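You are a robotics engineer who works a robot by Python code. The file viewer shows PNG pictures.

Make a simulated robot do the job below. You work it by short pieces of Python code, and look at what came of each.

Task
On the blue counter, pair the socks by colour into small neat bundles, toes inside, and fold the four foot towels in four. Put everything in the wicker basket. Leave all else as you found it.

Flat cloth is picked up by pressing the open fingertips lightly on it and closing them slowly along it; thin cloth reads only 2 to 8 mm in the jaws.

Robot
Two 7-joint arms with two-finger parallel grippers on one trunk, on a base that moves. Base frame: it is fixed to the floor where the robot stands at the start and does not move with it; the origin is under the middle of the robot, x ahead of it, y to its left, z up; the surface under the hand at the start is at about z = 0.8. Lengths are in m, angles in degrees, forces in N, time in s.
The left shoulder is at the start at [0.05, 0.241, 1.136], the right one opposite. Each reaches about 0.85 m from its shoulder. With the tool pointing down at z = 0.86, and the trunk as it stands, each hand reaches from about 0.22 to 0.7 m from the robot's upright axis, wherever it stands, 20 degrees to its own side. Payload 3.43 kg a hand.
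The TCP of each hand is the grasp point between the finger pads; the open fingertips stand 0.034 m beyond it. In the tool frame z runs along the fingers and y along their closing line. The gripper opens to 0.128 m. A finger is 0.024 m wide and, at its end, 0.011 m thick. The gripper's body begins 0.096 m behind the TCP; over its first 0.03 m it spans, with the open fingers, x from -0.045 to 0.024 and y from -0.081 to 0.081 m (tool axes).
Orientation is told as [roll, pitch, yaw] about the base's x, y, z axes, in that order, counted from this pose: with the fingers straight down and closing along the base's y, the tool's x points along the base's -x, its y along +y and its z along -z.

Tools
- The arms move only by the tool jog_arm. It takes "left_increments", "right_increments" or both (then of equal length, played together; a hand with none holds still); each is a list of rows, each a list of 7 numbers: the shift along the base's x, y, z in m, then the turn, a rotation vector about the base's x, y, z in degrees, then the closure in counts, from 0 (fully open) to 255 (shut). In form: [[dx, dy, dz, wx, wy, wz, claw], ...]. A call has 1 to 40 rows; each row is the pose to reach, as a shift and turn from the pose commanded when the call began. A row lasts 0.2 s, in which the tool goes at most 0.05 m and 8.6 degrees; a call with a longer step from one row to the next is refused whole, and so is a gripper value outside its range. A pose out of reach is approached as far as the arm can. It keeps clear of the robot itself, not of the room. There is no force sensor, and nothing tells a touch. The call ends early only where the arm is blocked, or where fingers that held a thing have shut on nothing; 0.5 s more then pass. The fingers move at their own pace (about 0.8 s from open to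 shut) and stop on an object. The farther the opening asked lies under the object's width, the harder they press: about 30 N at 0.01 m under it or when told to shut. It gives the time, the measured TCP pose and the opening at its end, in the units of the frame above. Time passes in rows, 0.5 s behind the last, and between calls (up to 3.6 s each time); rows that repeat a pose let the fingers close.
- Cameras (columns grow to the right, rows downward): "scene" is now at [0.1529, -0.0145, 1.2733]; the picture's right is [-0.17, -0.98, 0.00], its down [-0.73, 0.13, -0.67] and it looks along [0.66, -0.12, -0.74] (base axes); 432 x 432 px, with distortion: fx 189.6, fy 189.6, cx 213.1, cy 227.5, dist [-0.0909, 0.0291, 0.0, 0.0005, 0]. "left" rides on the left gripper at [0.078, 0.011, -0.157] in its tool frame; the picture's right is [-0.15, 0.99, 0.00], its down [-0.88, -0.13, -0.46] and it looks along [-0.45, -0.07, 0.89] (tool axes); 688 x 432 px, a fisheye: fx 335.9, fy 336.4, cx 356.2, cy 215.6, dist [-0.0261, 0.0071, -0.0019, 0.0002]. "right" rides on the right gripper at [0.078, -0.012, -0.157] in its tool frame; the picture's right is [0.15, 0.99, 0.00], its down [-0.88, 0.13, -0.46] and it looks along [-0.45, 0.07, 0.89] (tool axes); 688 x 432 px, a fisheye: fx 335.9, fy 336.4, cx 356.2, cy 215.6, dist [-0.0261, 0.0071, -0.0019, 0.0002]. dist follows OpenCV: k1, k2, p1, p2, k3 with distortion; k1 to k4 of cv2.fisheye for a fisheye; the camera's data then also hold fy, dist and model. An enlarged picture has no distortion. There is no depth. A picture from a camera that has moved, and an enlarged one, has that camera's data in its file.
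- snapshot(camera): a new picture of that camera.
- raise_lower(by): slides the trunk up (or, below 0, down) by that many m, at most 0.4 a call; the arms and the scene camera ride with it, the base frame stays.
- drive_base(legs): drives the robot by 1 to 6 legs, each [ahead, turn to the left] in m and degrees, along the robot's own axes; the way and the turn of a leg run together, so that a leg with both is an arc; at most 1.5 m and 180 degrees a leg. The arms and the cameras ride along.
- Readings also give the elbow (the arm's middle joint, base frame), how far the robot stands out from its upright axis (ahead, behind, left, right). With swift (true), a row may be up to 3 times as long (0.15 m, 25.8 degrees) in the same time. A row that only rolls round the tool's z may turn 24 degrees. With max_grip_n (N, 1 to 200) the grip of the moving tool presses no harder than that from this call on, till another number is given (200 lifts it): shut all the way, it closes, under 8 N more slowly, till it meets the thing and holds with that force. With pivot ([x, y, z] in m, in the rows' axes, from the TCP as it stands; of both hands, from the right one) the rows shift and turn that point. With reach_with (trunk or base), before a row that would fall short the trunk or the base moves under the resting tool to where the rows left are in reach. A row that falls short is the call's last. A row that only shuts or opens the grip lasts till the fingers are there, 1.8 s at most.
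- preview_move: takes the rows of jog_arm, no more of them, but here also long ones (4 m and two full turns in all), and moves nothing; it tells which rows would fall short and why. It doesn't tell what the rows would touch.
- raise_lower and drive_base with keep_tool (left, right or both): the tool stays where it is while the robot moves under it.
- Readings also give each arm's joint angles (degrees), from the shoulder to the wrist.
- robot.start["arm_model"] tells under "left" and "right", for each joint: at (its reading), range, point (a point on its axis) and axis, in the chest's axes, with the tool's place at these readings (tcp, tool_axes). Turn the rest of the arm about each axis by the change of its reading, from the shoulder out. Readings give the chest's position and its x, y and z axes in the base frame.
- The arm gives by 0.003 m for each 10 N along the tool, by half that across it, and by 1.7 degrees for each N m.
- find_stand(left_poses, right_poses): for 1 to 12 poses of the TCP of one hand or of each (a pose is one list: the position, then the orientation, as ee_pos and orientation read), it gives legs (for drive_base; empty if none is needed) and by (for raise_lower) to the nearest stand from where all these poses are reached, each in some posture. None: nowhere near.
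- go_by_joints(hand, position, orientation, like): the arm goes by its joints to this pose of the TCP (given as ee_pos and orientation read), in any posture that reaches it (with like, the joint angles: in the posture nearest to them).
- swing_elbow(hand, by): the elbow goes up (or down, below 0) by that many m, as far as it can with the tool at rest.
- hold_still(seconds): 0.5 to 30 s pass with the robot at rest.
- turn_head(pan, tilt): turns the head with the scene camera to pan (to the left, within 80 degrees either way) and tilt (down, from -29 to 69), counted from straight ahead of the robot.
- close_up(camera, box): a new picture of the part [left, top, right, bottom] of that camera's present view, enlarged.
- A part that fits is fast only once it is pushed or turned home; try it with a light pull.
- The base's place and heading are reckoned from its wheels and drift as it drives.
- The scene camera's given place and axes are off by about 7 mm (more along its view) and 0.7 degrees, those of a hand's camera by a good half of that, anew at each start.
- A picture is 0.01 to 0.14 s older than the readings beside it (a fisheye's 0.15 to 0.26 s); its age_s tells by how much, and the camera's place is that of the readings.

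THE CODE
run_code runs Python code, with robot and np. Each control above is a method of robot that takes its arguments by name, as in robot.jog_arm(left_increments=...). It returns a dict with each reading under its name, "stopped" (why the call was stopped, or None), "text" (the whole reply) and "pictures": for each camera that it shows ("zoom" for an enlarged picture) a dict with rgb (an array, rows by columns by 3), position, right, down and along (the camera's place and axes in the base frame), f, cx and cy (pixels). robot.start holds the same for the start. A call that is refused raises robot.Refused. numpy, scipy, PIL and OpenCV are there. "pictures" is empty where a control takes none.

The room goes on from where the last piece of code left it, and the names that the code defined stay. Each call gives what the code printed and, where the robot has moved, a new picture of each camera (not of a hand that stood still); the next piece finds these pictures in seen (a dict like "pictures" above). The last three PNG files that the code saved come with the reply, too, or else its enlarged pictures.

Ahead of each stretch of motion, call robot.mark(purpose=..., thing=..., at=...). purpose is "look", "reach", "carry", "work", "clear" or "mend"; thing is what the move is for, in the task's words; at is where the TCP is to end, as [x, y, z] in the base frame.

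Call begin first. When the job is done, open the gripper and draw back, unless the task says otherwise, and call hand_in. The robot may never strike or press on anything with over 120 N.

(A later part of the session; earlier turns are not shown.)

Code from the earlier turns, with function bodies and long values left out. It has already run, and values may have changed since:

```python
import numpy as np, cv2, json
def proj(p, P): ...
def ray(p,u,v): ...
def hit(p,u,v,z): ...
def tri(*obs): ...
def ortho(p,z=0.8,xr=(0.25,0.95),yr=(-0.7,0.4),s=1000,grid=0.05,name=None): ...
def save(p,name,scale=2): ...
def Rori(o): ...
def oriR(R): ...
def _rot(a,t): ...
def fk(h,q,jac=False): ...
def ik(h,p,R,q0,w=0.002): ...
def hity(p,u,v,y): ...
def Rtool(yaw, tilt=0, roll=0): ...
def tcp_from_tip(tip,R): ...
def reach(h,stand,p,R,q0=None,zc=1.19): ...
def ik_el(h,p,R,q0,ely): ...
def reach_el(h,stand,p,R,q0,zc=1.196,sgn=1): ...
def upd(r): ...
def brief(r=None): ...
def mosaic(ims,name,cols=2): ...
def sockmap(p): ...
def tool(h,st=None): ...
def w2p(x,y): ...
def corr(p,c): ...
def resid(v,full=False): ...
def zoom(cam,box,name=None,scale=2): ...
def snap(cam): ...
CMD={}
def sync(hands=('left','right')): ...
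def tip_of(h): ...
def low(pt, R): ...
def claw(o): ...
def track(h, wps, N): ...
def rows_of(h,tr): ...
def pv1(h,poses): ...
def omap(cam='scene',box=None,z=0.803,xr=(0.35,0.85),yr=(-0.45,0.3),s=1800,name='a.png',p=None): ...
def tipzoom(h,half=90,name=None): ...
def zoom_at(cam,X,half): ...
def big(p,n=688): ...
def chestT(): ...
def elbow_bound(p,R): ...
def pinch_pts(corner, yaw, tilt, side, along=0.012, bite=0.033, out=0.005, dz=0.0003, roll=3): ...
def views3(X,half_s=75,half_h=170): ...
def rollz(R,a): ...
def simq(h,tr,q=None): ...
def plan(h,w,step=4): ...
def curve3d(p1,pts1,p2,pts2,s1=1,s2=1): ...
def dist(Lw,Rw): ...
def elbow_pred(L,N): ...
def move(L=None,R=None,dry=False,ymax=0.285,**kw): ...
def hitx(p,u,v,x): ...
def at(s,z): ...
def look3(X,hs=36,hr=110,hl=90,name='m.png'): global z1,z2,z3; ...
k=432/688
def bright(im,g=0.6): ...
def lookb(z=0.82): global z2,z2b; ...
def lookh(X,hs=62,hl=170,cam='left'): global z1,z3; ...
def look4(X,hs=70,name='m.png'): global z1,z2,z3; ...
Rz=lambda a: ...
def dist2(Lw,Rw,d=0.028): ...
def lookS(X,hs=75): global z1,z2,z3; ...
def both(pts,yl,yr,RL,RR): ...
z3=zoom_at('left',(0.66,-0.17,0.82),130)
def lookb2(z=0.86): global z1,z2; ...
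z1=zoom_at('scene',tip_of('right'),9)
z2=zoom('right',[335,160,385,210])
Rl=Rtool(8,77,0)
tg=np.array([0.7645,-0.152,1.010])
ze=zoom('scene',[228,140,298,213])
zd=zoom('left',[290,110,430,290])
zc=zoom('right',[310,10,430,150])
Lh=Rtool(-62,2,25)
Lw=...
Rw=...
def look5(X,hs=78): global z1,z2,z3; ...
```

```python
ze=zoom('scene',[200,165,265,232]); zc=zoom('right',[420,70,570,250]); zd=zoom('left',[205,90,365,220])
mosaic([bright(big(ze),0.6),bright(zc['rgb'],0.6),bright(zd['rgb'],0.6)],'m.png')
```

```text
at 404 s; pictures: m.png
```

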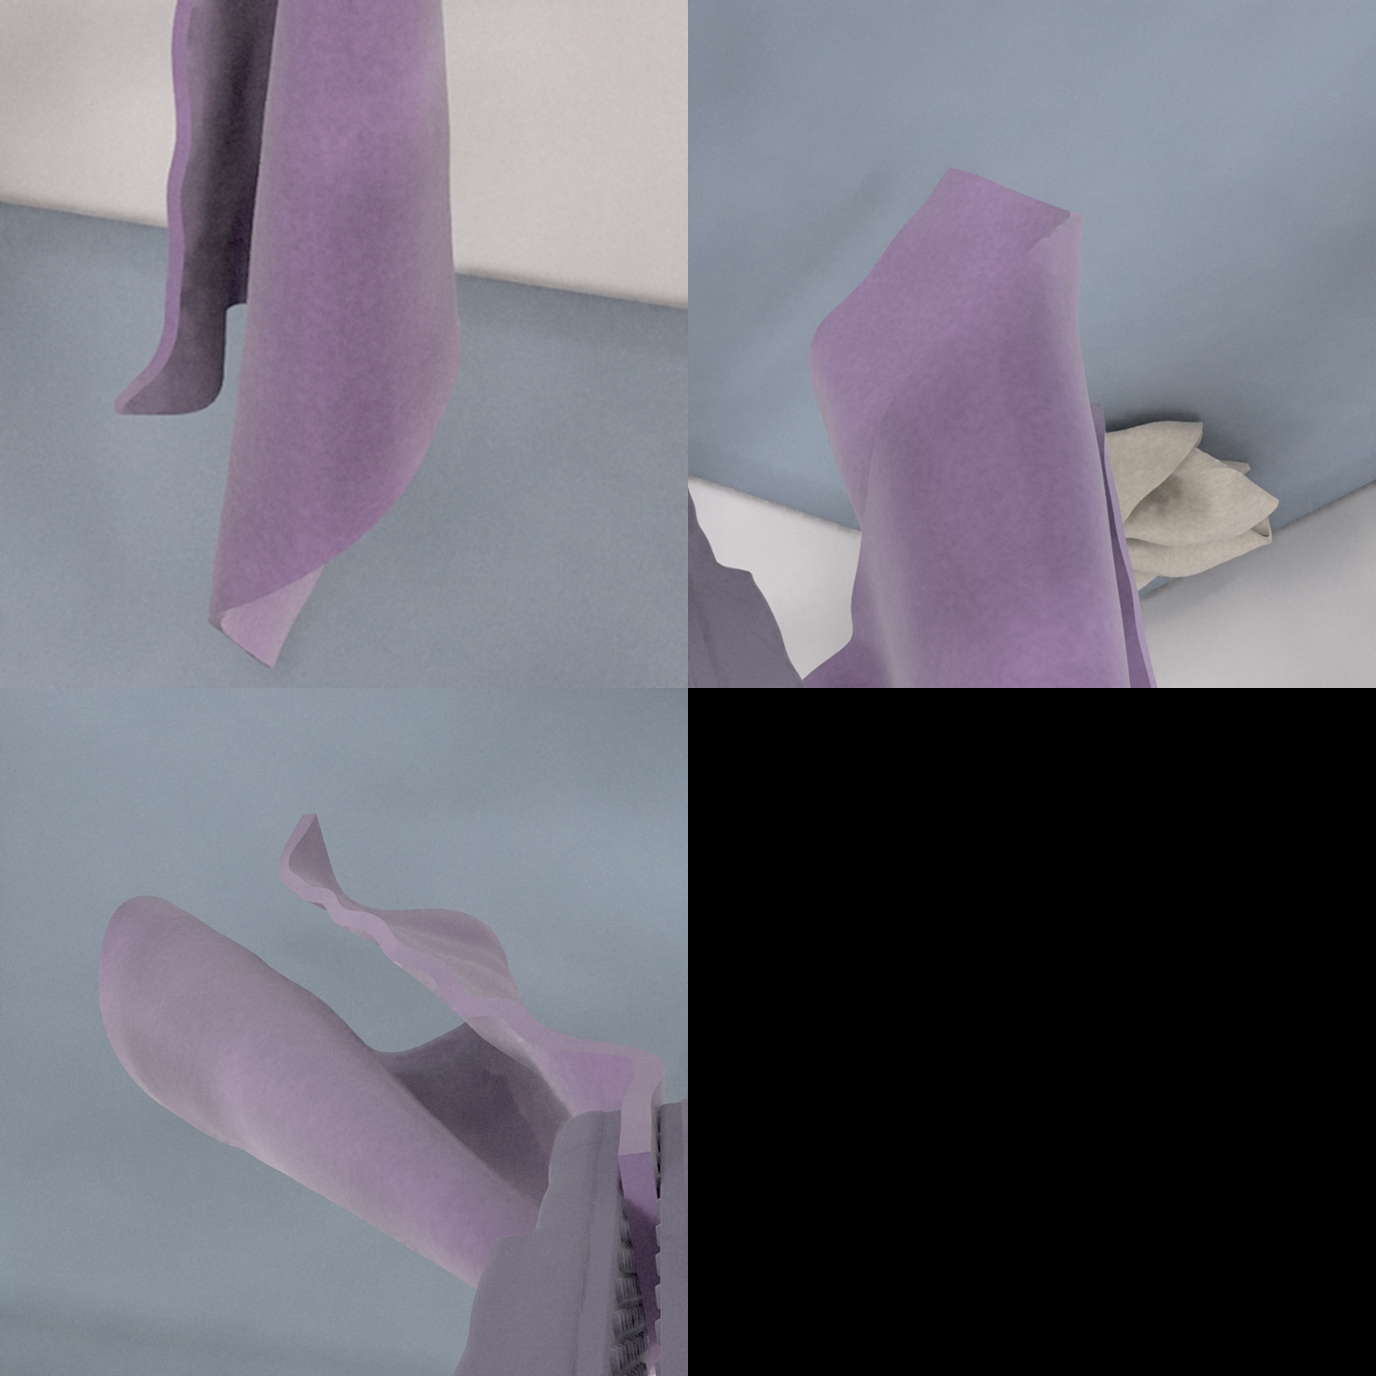

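```python
C,e=tri((ze,118*k,408*k),(zd,309,816-688)); print('P corner',C,e, tri((ze,118*k,408*k),(zc,1099-688,406)))
print('curl',tri((ze,168*k,345*k),(zd,286,865-688)))
curve3d(ze,[(160,414),(200,410),(222,390)],zd,[(316,816-688),(328,860-688),(345,897-688),(400,908-688),(460,910-688),(495,935-688)],k,1)
print('fold bottom',tri((ze,212*k,618*k),(zc,1078-688,214)),'bottom corner',tri((ze,273*k,667*k),(zc,950-688,170)))
print('right bulge',tri((ze,460*k,360*k),(zc,813-688,345)))
```

```text
P corner [ 0.72547936 -0.03528728  0.94310927] [0.00024509437108198123, 0.0002450943710819431] (array([ 0.72369121, -0.03585421,  0.94656387]), [0.0012603080811657305, 0.0012603080811657136])
curl (array([ 0.7147424 , -0.05137163,  0.97978404]), [0.0013712710733634105, 0.0013712710733633545])
   (160, 414) [ 0.736 -0.046  0.933] 0.0001
   (200, 410) [ 0.746 -0.058  0.928] 0.0
   (222, 390) [ 0.808 -0.055  0.881] 0.0001
fold bottom (array([ 0.68483728, -0.07280712,  0.9017767 ]), [0.0013010674855367102, 0.0013010674855366776]) bottom corner (array([ 0.71897735, -0.08911913,  0.84380534]), [0.002493895981355444, 0.002493895981355291])
right bulge (array([ 0.75529561, -0.13822336,  0.94322978]), [0.008732563385717809, 0.008732563385717821])
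at 404 s; pictures: none, as the robot has not moved
```

```python
g0=tip_of('left'); g1=np.array([0.70,-0.075,1.205]); a=48
Lh2=Rtool(-14,8,20)
C1=g1+Rz(a)@(C-g0); print(C1)
Rr=Rtool(20,62,0)
pre=C1+np.array([0,0,0.014])-0.065*Rr[:,2]; print(pre)
Lw=[(8,g1,Lh2,None)]
Rw=[(5,(0.61,-0.20,1.03),Rtool(16,46),None),(11,pre,Rr,0.036)]
plan('left',Lw,4); plan('right',Rw,3); move(L=Lw,R=Rw,dry=True)
```

```text
[ 0.66783287 -0.05884787  0.93310927]
[ 0.61390242 -0.07847695  0.97762492]
  left 4 [124, -12, -94, 42, 96, -103, 0] [0.421 0.051 1.36 ]
  left 8 [123, -18, -95, 32, 98, -109, 19] [0.42  0.02  1.352]
  step 0.006 5.8 left hand would fall short: row 7, 8 (row 7: the arm would meet the robot's body; short by 0.003 m and 4.0 degrees; no clear posture reaches the last pose from 
  right 3 [122, 51, -106, 140, 69, -78, 90] [ 0.481 -0.578  1.302]
  right 6 [114, 35, -110, 146, 48, -85, 112] [ 0.532 -0.498  1.295]
  right 9 [104, 16, -115, 136, 33, -93, 123] [ 0.562 -0.394  1.262]
  right 11 [101, 10, -119, 133, 26, -97, 126] [ 0.564 -0.361  1.246]
  step 0.032 2.9 right hand would fall short: row 4, 5, 6 (row 4: joint 4 at its end (1 is at the shoulder); short by 0.004 m and 1.0 degrees; another posture of the arm reaches
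left elbow y bound 0.070, predicted+margin 0.070 at row 1, hand ext -0.023
left rows 11 max step 0.006 m 5.8 deg
right rows 11 max step 0.032 m 2.9 deg
preview: left hand would fall short: row 7, 8, 9, 10, 11 (row 7: the arm would meet the robot's body; short by 0.003 m and 4.0 degrees; no clear posture reaches the last pose from here; it does with the base 0.1 m ahead and 0.0 to the left; it does with the tool turned by [8.0, -13.0, -2.0] degrees about the base axes; with reach_with the robot looks for a place from which the rows are in reach)
right hand would fall short: row 4, 5, 6 (row 4: joint 4 at its end (1 is at the shoulder); short by 0.004 m and 1.0 degrees; another posture of the arm reaches the last pose; with reach_with the robot looks for a place from which the rows are in reach)
at 407 s; pictures: scene
```

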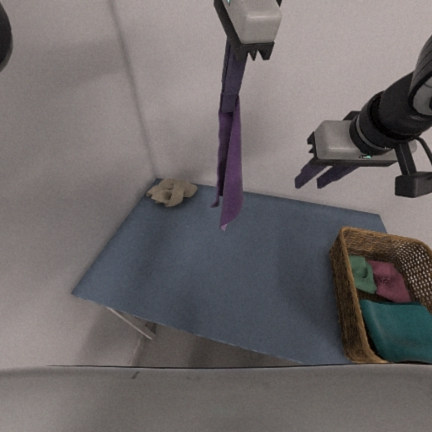

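```python
g1=np.array([0.735,-0.075,1.205]); a=45
Lh2=Rtool(-17,20,13)
C1=g1+Rz(a)@(C-g0); print(C1)
pre=C1+np.array([0,0,0.014])-0.065*Rr[:,2]; print(pre)
Lw=[(8,g1,Lh2,None)]
Rw=[(5,(0.645,-0.185,1.03),Rtool(14,42),None),(11,pre,Rr,0.036)]
plan('left',Lw,4); plan('right',Rw,3)
robot.mark(purpose='reach',thing='second corner of the purple foot towel',at=list(map(float,pre)))
r=move(L=Lw,R=Rw)
ze=zoom_at('scene',C1+[0,0,0.03],40); zc=zoom('right',[260,60,480,300]); zd=zoom('left',[230,0,480,250])
mosaic([bright(big(ze),0.6),bright(zc['rgb'],0.6),bright(zd['rgb'],0.6)],'m.png')
```

```text
[ 0.70372229 -0.05718651  0.93310927]
[ 0.64979184 -0.07681559  0.97762492]
  left 4 [122, -6, -91, 49, 96, -96, 1] [0.423 0.084 1.359]
  left 8 [122, -4, -91, 51, 97, -95, 24] [0.424 0.095 1.358]
  step 0.002 5.5 every row is in reach
  right 3 [121, 48, -106, 133, 72, -77, 87] [ 0.491 -0.564  1.305]
  right 6 [114, 34, -110, 136, 54, -80, 105] [ 0.533 -0.493  1.298]
  right 9 [105, 19, -115, 131, 35, -86, 117] [ 0.56  -0.411  1.265]
  right 11 [102, 14, -120, 129, 24, -90, 122] [ 0.565 -0.384  1.247]
  step 0.029 3.5 every row is in reach
left tip [ 0.735  -0.0738  1.2052] err mm [0.1 1.4 0.3] 0.4 deg open 0.004 elbow [0.423, 0.096, 1.358] q [122, -4, -91, 51, 97, -94, 24]
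right tip [ 0.6494 -0.0758  0.9773] err mm [-0.4  0.9 -0.3] 0.2 deg open 0.0367 elbow [0.564, -0.382, 1.248] q [102, 13, -120, 129, 24, -90, 122]
t 411.7 chest [0.16, -0.1643, 1.1948]
at 412 s; pictures: scene, right, left, m.png
```

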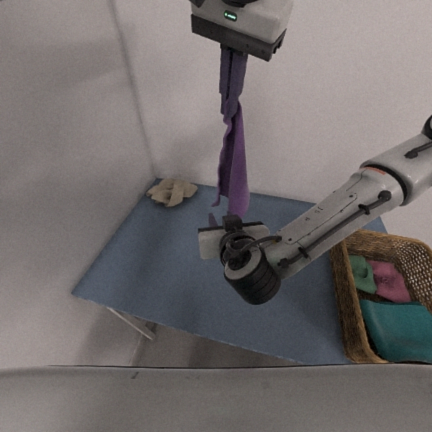

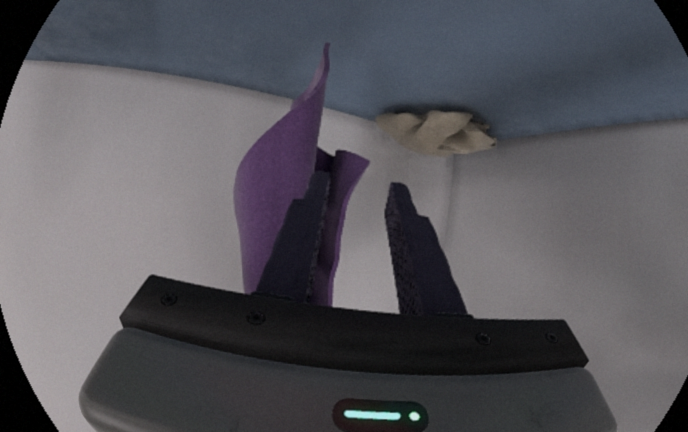

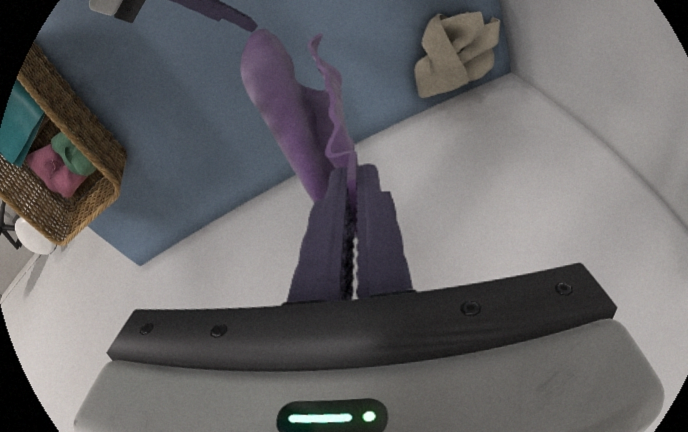

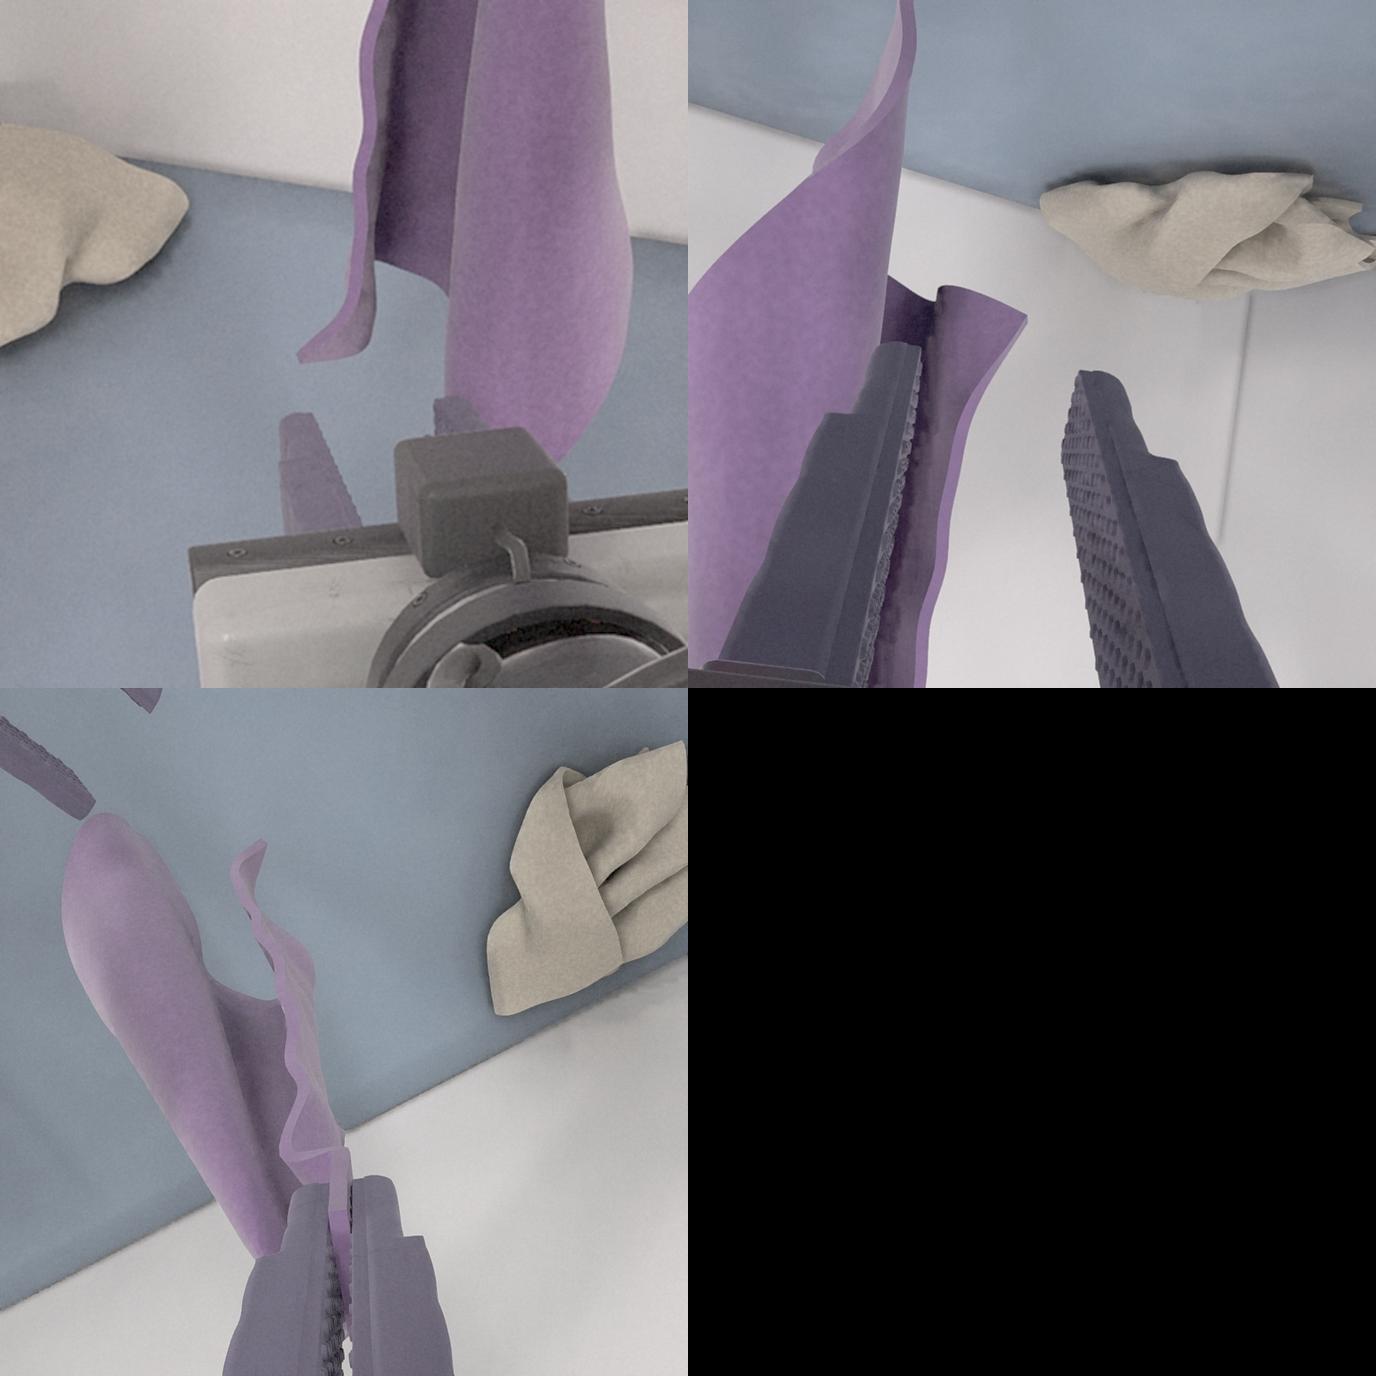

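```python
ze=zoom_at('scene',C1+[0,0,0.03],40); zc=zoom('right',[260,60,480,300]); zd=zoom('left',[230,0,480,250])
mosaic([bright(big(ze),0.6),bright(zc['rgb'],0.6),bright(zd['rgb'],0.6)],'m.png')
```

```text
at 413 s; pictures: m.png
```

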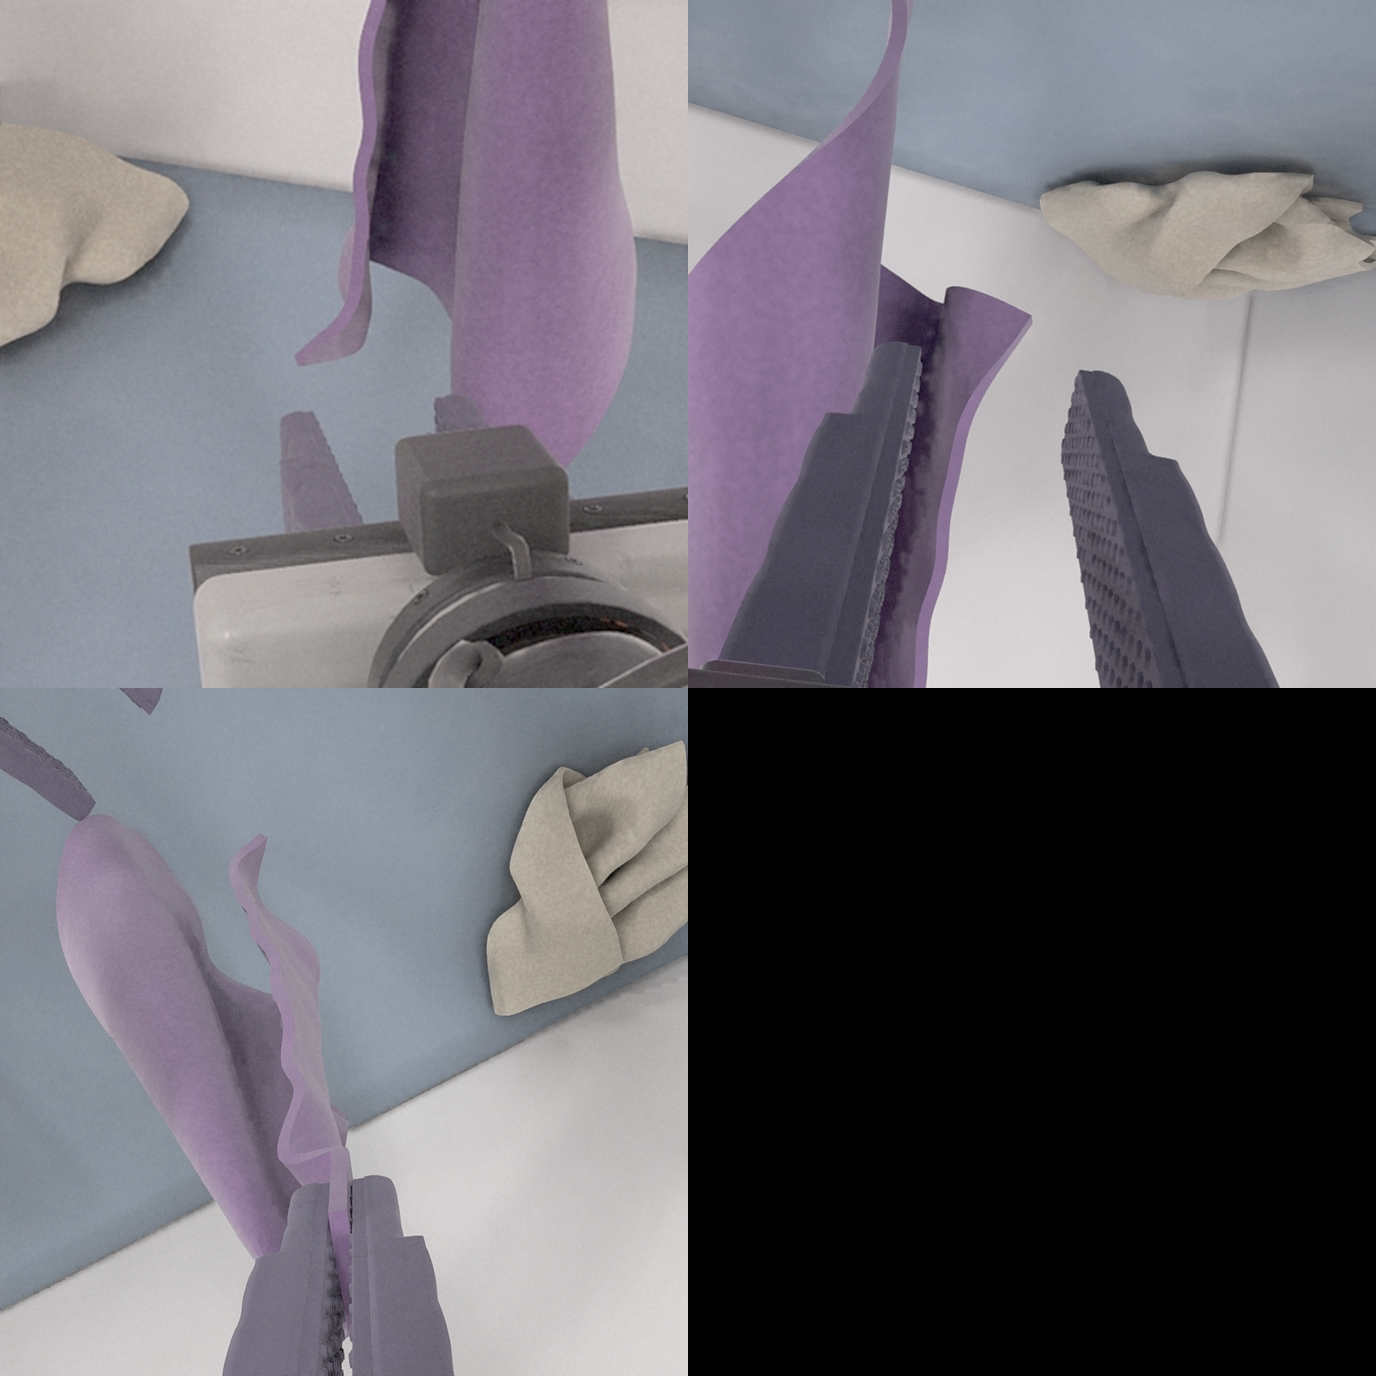

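```python
C2,e=tri((ze,298*k,360*k),(zc,1031-688,318),(zd,263,836-688)); print(C2,e)
Eb=curve3d(zc,[(995-688,298),(955-688,287)],ze,[(300,365),(330,360),(358,352),(368,330)],1,k)
Ea=curve3d(zc,[(1000-688,360),(968-688,420),(948-688,500)],ze,[(298,358),(325,335),(350,310),(357,260),(362,200),(368,130)],1,k)
tr_=tip_of('right'); Rr=CMD['right']['R']
for X in [C2]+Eb+Ea: print((Rr.T@(X-tr_)).round(4))
print(np.linalg.norm(C2-tip_of('left')))
```

```text
[ 0.71824463 -0.03579422  0.94163978] [0.0016762619805046795, 0.001459634276389727, 0.00088968291060365]
   (307, 298) [ 0.724 -0.046  0.937] 0.0
   (267, 287) [ 0.734 -0.057  0.934] 0.0
   (312, 360) [ 0.711 -0.047  0.959] 0.0
   (280, 420) [ 0.704 -0.058  0.98 ] 0.0
   (260, 500) [ 0.706 -0.06   1.005] 0.0
[-0.005   0.0151  0.0861]
[-0.0016  0.0038  0.0899]
[-0.0019 -0.0099  0.0968]
[-0.0153  0.0073  0.0689]
[-0.0291 -0.001   0.0497]
[-0.0518 -0.0037  0.0386]
0.2667891295854374
at 413 s; pictures: none, as the robot has not moved
```

```python
Rr=Rtool(13,77,0); tg=np.array([0.735,-0.052,0.945])
Rw=[(3,tg-0.05*Rr[:,2]+[0,0.007,0],Rr,0.044),(6,tg+[-0.001,0.005,0],None,None),(9,tg,None,0.0),(11,None,None,None)]
plan('right',Rw,3)
robot.mark(purpose='reach',thing='second corner of the purple foot towel',at=list(map(float,tg)))
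r=move(R=Rw)
ze=zoom_at('scene',C1+[0,0,0.03],40); zc=zoom('right',[290,110,430,270]); zd=zoom('left',[250,0,400,150])
mosaic([bright(big(ze),0.6),bright(zc['rgb'],0.6),bright(zd['rgb'],0.6)],'m.png')
```

```text
right 3 [92, 2, -128, 113, 10, -101, 131] [ 0.561 -0.32   1.195]
  right 6 [92, 3, -129, 104, 9, -92, 130] [ 0.562 -0.325  1.193]
  right 9 [92, 3, -129, 105, 9, -92, 130] [ 0.563 -0.33   1.194]
  right 11 [92, 3, -129, 105, 9, -92, 130] [ 0.563 -0.33   1.194]
  step 0.021 5.5 every row is in reach
right tip [ 0.7352 -0.0511  0.9452] err mm [0.2 0.8 0.2] 0.2 deg open 0.0032 elbow [0.563, -0.329, 1.196] q [92, 3, -130, 105, 9, -92, 130]
t 415.2 chest [0.1599, -0.1641, 1.1956]
at 416 s; pictures: scene, right, m.png
```

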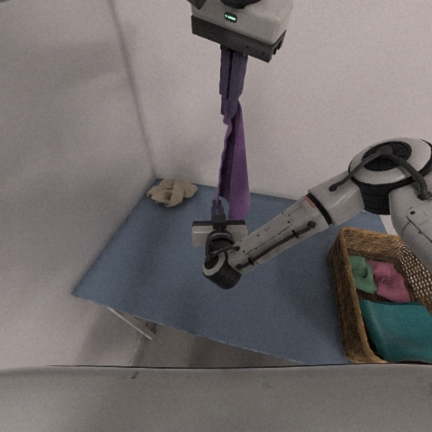

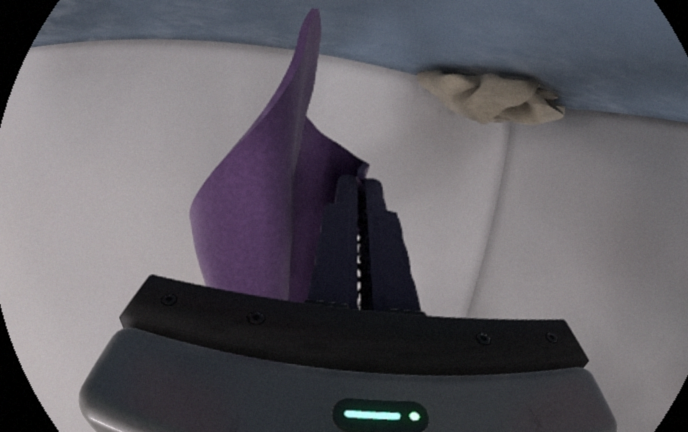

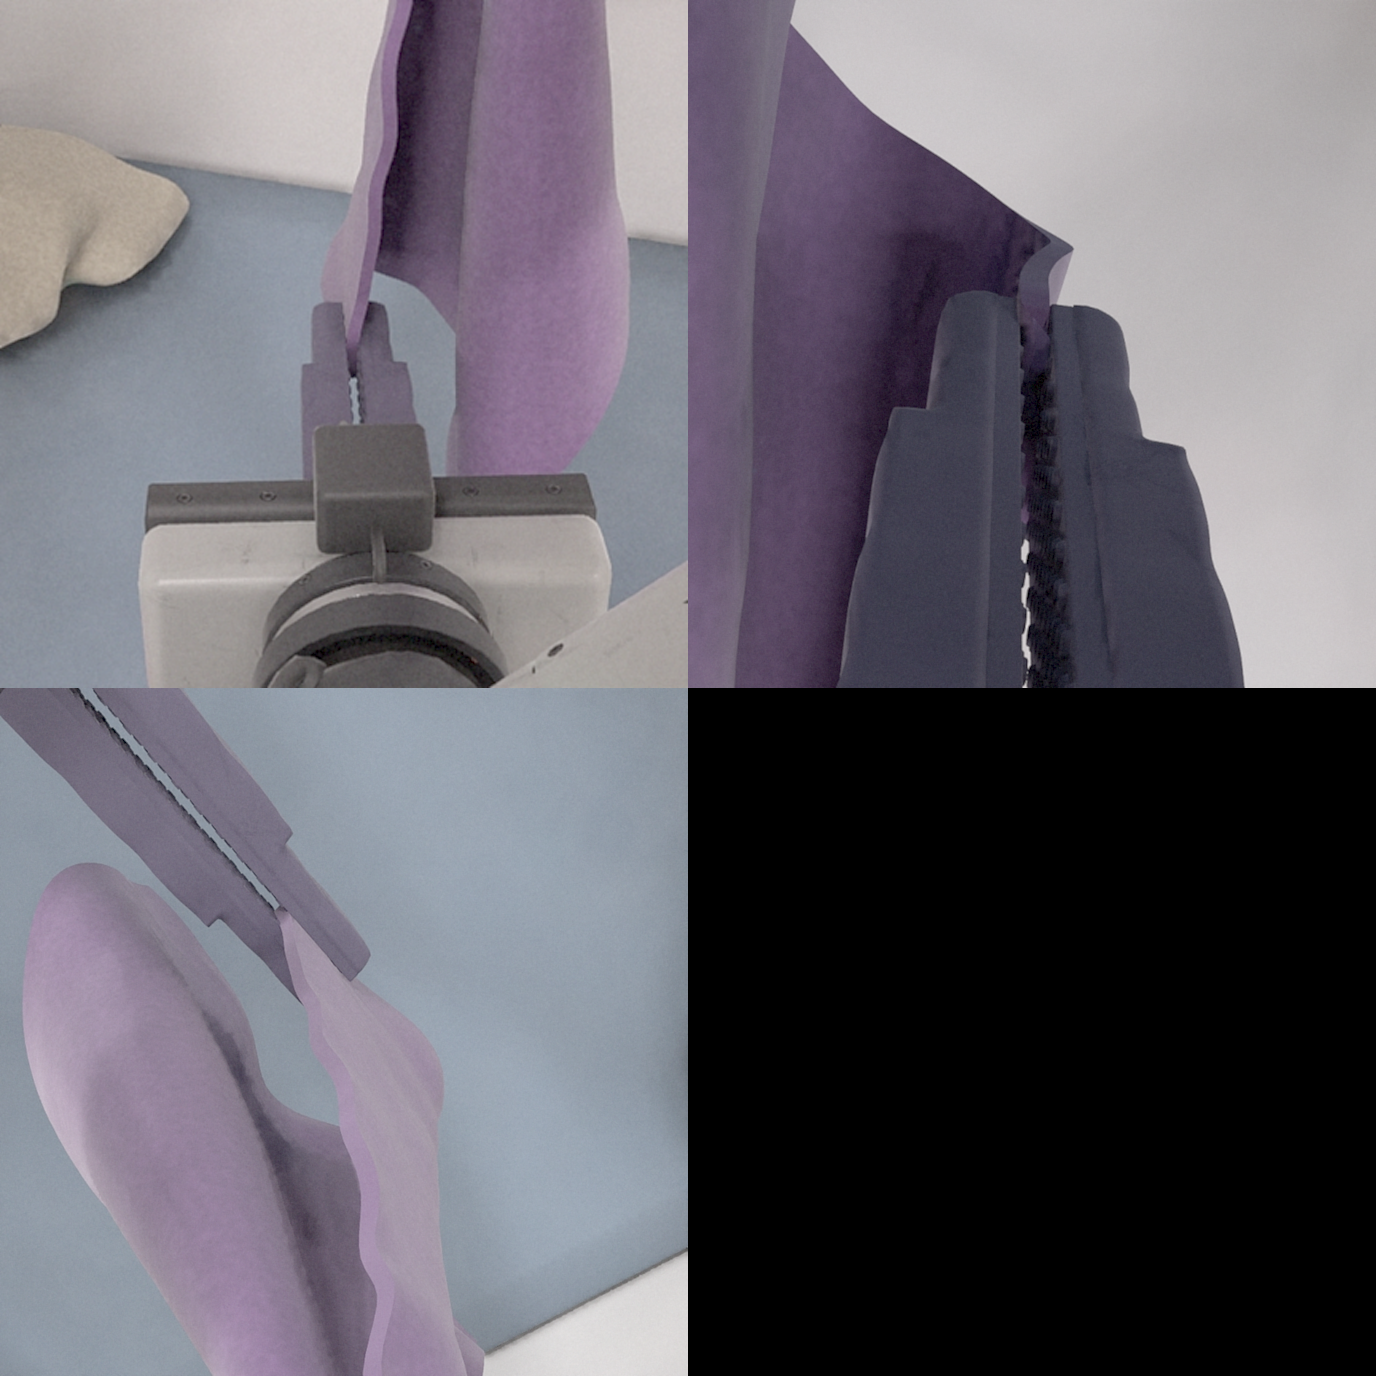

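```python
Ls=Rtool(74,-22,-18); Rs=Rtool(86,5,-22)
Lw=[(8,(0.69,-0.025,1.16),Rtool(28,8,-12),None),(17,(0.625,-0.030,1.095),Ls,None)]
Rw=[(8,(0.69,-0.205,1.005),rollz(Rtool(30,46),-22),None),(17,(0.62,-0.287,1.095),Rs,None)]
dist2(Lw,Rw,0.0); plan('left',Lw,3); plan('right',Rw,3); move(L=Lw,R=Rw,dry=True)
```

```text
tips [0.258 0.249 0.239 0.232 0.229 0.231 0.235 0.238 0.237 0.236 0.236 0.239
 0.242 0.247 0.252 0.256 0.257]
edge [0.258 0.249 0.239 0.232 0.229 0.231 0.235 0.238 0.237 0.236 0.236 0.239
 0.242 0.247 0.252 0.256 0.257]
  left 3 [120, -1, -90, 51, 101, -96, 40] [0.426 0.113 1.352]
  left 6 [118, 9, -90, 61, 105, -95, 60] [0.421 0.166 1.341]
  left 9 [115, 17, -89, 70, 109, -91, 78] [0.413 0.206 1.326]
  left 12 [112, 24, -88, 81, 112, -85, 95] [0.4   0.245 1.306]
  left 15 [109, 32, -89, 91, 114, -78, 110] [0.381 0.28  1.285]
  left 17 [107, 36, -89, 95, 115, -74, 119] [0.37  0.297 1.275]
  step 0.014 6.6 every row is in reach
  right 3 [105, 15, -132, 120, 14, -76, 120] [ 0.562 -0.396  1.263]
  right 6 [126, 32, -142, 132, 24, -53, 102] [ 0.513 -0.491  1.342]
  right 9 [151, 30, -158, 134, 46, -27, 79] [ 0.435 -0.504  1.424]
  right 12 [172, -1, -178, 133, 62, 9, 66] [ 0.321 -0.369  1.499]
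  right 15 [179, -19, -187, 130, 48, 33, 73] [ 0.26  -0.286  1.488]
  right 17 [180, -25, -187, 126, 41, 40, 74] [ 0.252 -0.26   1.478]
  step 0.029 5.7 every row is in reach
left elbow y bound 0.297, predicted+margin 0.297 at row 17, hand ext 0.108
left rows 17 max step 0.014 m 6.6 deg
right rows 17 max step 0.029 m 5.7 deg
preview: every row is in reach
at 417 s; pictures: scene
```

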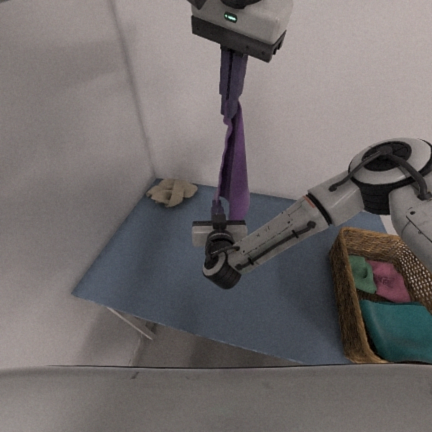

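```python
Ls=Rtool(74,-13,-18); Rs=Rtool(86,3,-20)
Lw=[(9,(0.70,-0.03,1.165),Rtool(24,8,-8),None),(19,(0.63,-0.036,1.095),Ls,None)]
Rw=[(6,(0.72,-0.14,0.97),Rtool(5,42),None),(12,(0.68,-0.245,1.03),rollz(Rtool(0,24),-42),None),(19,(0.625,-0.294,1.095),Rs,None)]
dist2(Lw,Rw,0.0); plan('left',Lw,3); plan('right',Rw,3); move(L=Lw,R=Rw,dry=True)
```

```text
tips [0.259 0.253 0.246 0.24  0.236 0.234 0.234 0.235 0.237 0.239 0.241 0.241
 0.241 0.243 0.245 0.249 0.253 0.257 0.258]
edge [0.259 0.253 0.246 0.24  0.236 0.234 0.234 0.235 0.237 0.239 0.241 0.241
 0.241 0.243 0.245 0.249 0.253 0.257 0.258]
  left 3 [121, -4, -91, 47, 100, -97, 35] [0.427 0.098 1.353]
  left 6 [119, 2, -90, 52, 103, -98, 50] [0.427 0.13  1.345]
  left 9 [117, 8, -90, 58, 107, -96, 65] [0.425 0.163 1.335]
  left 12 [115, 16, -89, 71, 109, -91, 84] [0.416 0.202 1.323]
  left 15 [113, 24, -90, 85, 110, -84, 104] [0.401 0.241 1.31 ]
  left 18 [112, 30, -91, 94, 109, -78, 121] [0.385 0.269 1.299]
  left 19 [112, 31, -91, 96, 109, -76, 126] [0.381 0.275 1.297]
  step 0.013 5.3 every row is in reach
  right 3 [100, 12, -120, 112, 30, -83, 121] [ 0.566 -0.376  1.237]
  right 6 [107, 24, -113, 114, 55, -76, 106] [ 0.555 -0.438  1.273]
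  right 9 [115, 35, -113, 118, 71, -72, 74] [ 0.528 -0.501  1.302]
  right 12 [122, 42, -112, 117, 87, -77, 43] [ 0.504 -0.535  1.319]
  right 15 [128, 49, -109, 122, 94, -82, 21] [ 0.476 -0.571  1.324]
  right 18 [132, 53, -106, 124, 100, -86, -1] [ 0.457 -0.591  1.324]
  right 19 [132, 54, -106, 123, 101, -87, -8] [ 0.457 -0.592  1.324]
  step 0.024 7.0 every row is in reach
left elbow y bound 0.275, predicted+margin 0.275 at row 19, hand ext 0.081
left rows 19 max step 0.013 m 5.3 deg
right rows 19 max step 0.024 m 7.0 deg
preview: every row is in reach
at 417 s; pictures: scene
```

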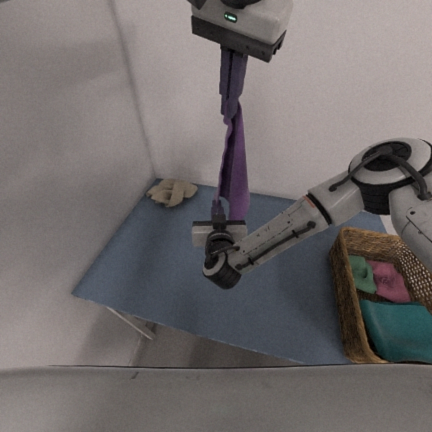

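```python
robot.mark(purpose='work',thing='purple foot towel',at=[0.625,-0.294,1.095])
r=move(L=Lw,R=Rw)
lookS((0.63,-0.16,1.0),95)
```

```text
left tip [ 0.6296 -0.0353  1.0949] err mm [-0.5  0.8 -0.2] 0.4 deg open 0.0043 elbow [0.378, 0.276, 1.3] q [112, 32, -92, 97, 110, -75, 126]
right tip [ 0.6253 -0.2921  1.0959] err mm [0.3 2.  0.9] 0.2 deg open 0.0032 elbow [0.459, -0.59, 1.323] q [131, 53, -105, 123, 101, -88, -8]
t 420.9 chest [0.16, -0.164, 1.1954]
at 421 s; pictures: scene, right, left, m.png
```

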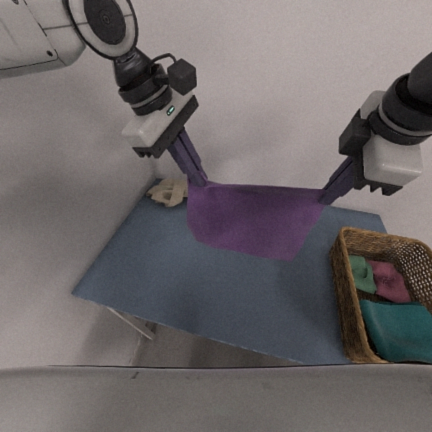

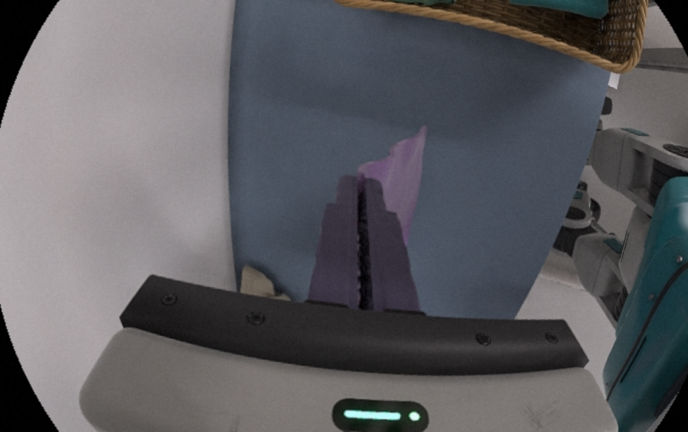

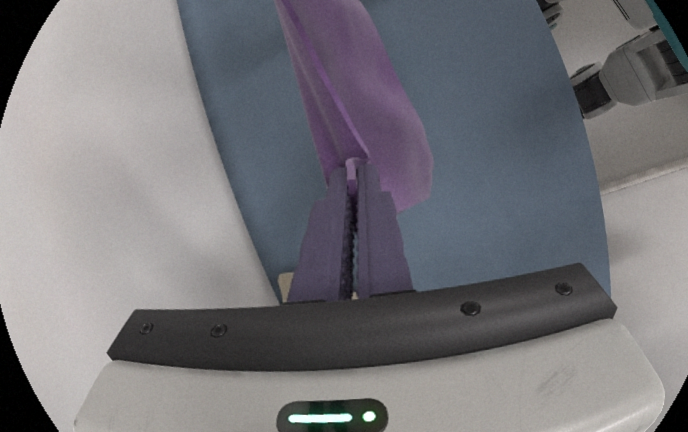

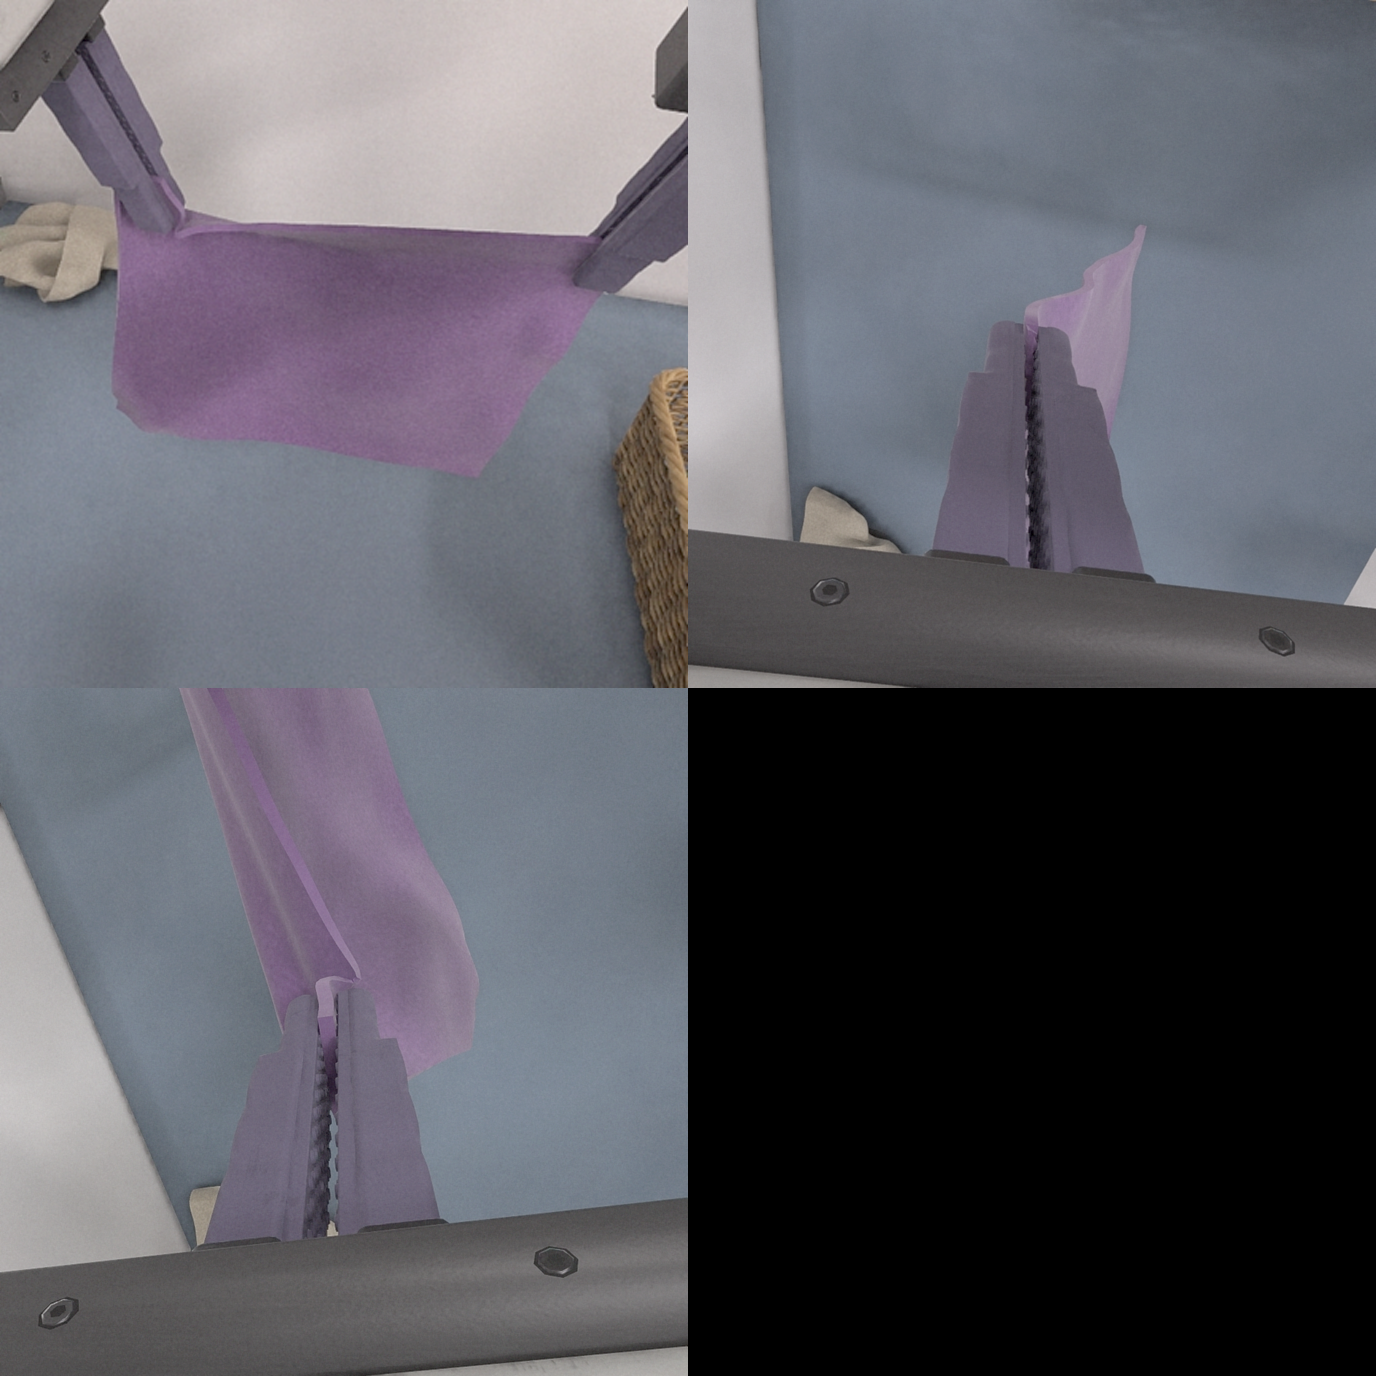

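```python
pts=[(3,0.622,1.058),(6,0.652,1.008),(9,0.712,0.958),(12,0.758,0.922)]
Lw=[(n,(x,-0.048,z),None,None) for n,x,z in pts]; Rw=[(n,(x-0.004,-0.304,z),None,None) for n,x,z in pts]
Lw[-1]=(12,Lw[-1][1],Rtool(62,-6,-20),None); Lw[1]=(6,Lw[1][1],Ls,None)
dist2(Lw,Rw,0.0); plan('left',Lw,3); plan('right',Rw,4)
robot.mark(purpose='work',thing='purple foot towel',at=[0.754,-0.304,0.922])
r=move(L=Lw,R=Rw)
z1=zoom_at('scene',(0.70,-0.17,0.85),62); z2=zoom('right',[250,30,600,330]); z3=zoom('left',[250,0,600,330])
mosaic([bright(big(z1),0.7),bright(z2['rgb'],0.7),bright(z3['rgb'],0.7)],'m.png')
```

```text
tips [0.258 0.257 0.256 0.256 0.256 0.256 0.256 0.256 0.256 0.256 0.256 0.256]
edge [0.258 0.257 0.256 0.256 0.256 0.256 0.256 0.256 0.256 0.256 0.256 0.256]
  left 3 [110, 31, -95, 101, 106, -71, 130] [0.384 0.275 1.288]
  left 6 [105, 28, -98, 96, 102, -66, 127] [0.401 0.266 1.264]
  left 9 [98, 21, -99, 80, 101, -63, 117] [0.428 0.234 1.231]
  left 12 [93, 13, -100, 65, 99, -62, 100] [0.448 0.195 1.209]
  step 0.028 4.0 every row is in reach
  right 4 [126, 57, -109, 129, 93, -83, -5] [ 0.458 -0.604  1.299]
  right 8 [116, 54, -115, 118, 82, -73, -10] [ 0.485 -0.587  1.274]
  right 12 [108, 48, -117, 103, 80, -65, -17] [ 0.511 -0.561  1.253]
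  step 0.028 0.0 every row is in reach
left tip [ 0.7573 -0.0476  0.9219] err mm [-0.7  0.4 -0.1] 0.2 deg open 0.0043 elbow [0.448, 0.196, 1.208] q [93, 13, -100, 66, 98, -62, 100]
right tip [ 0.7547 -0.303   0.9224] err mm [0.7 1.1 0.4] 0.1 deg open 0.0032 elbow [0.513, -0.56, 1.252] q [107, 48, -116, 103, 79, -65, -17]
t 426.0 chest [0.1599, -0.1642, 1.1965]
at 426 s; pictures: scene, right, left, m.png
```

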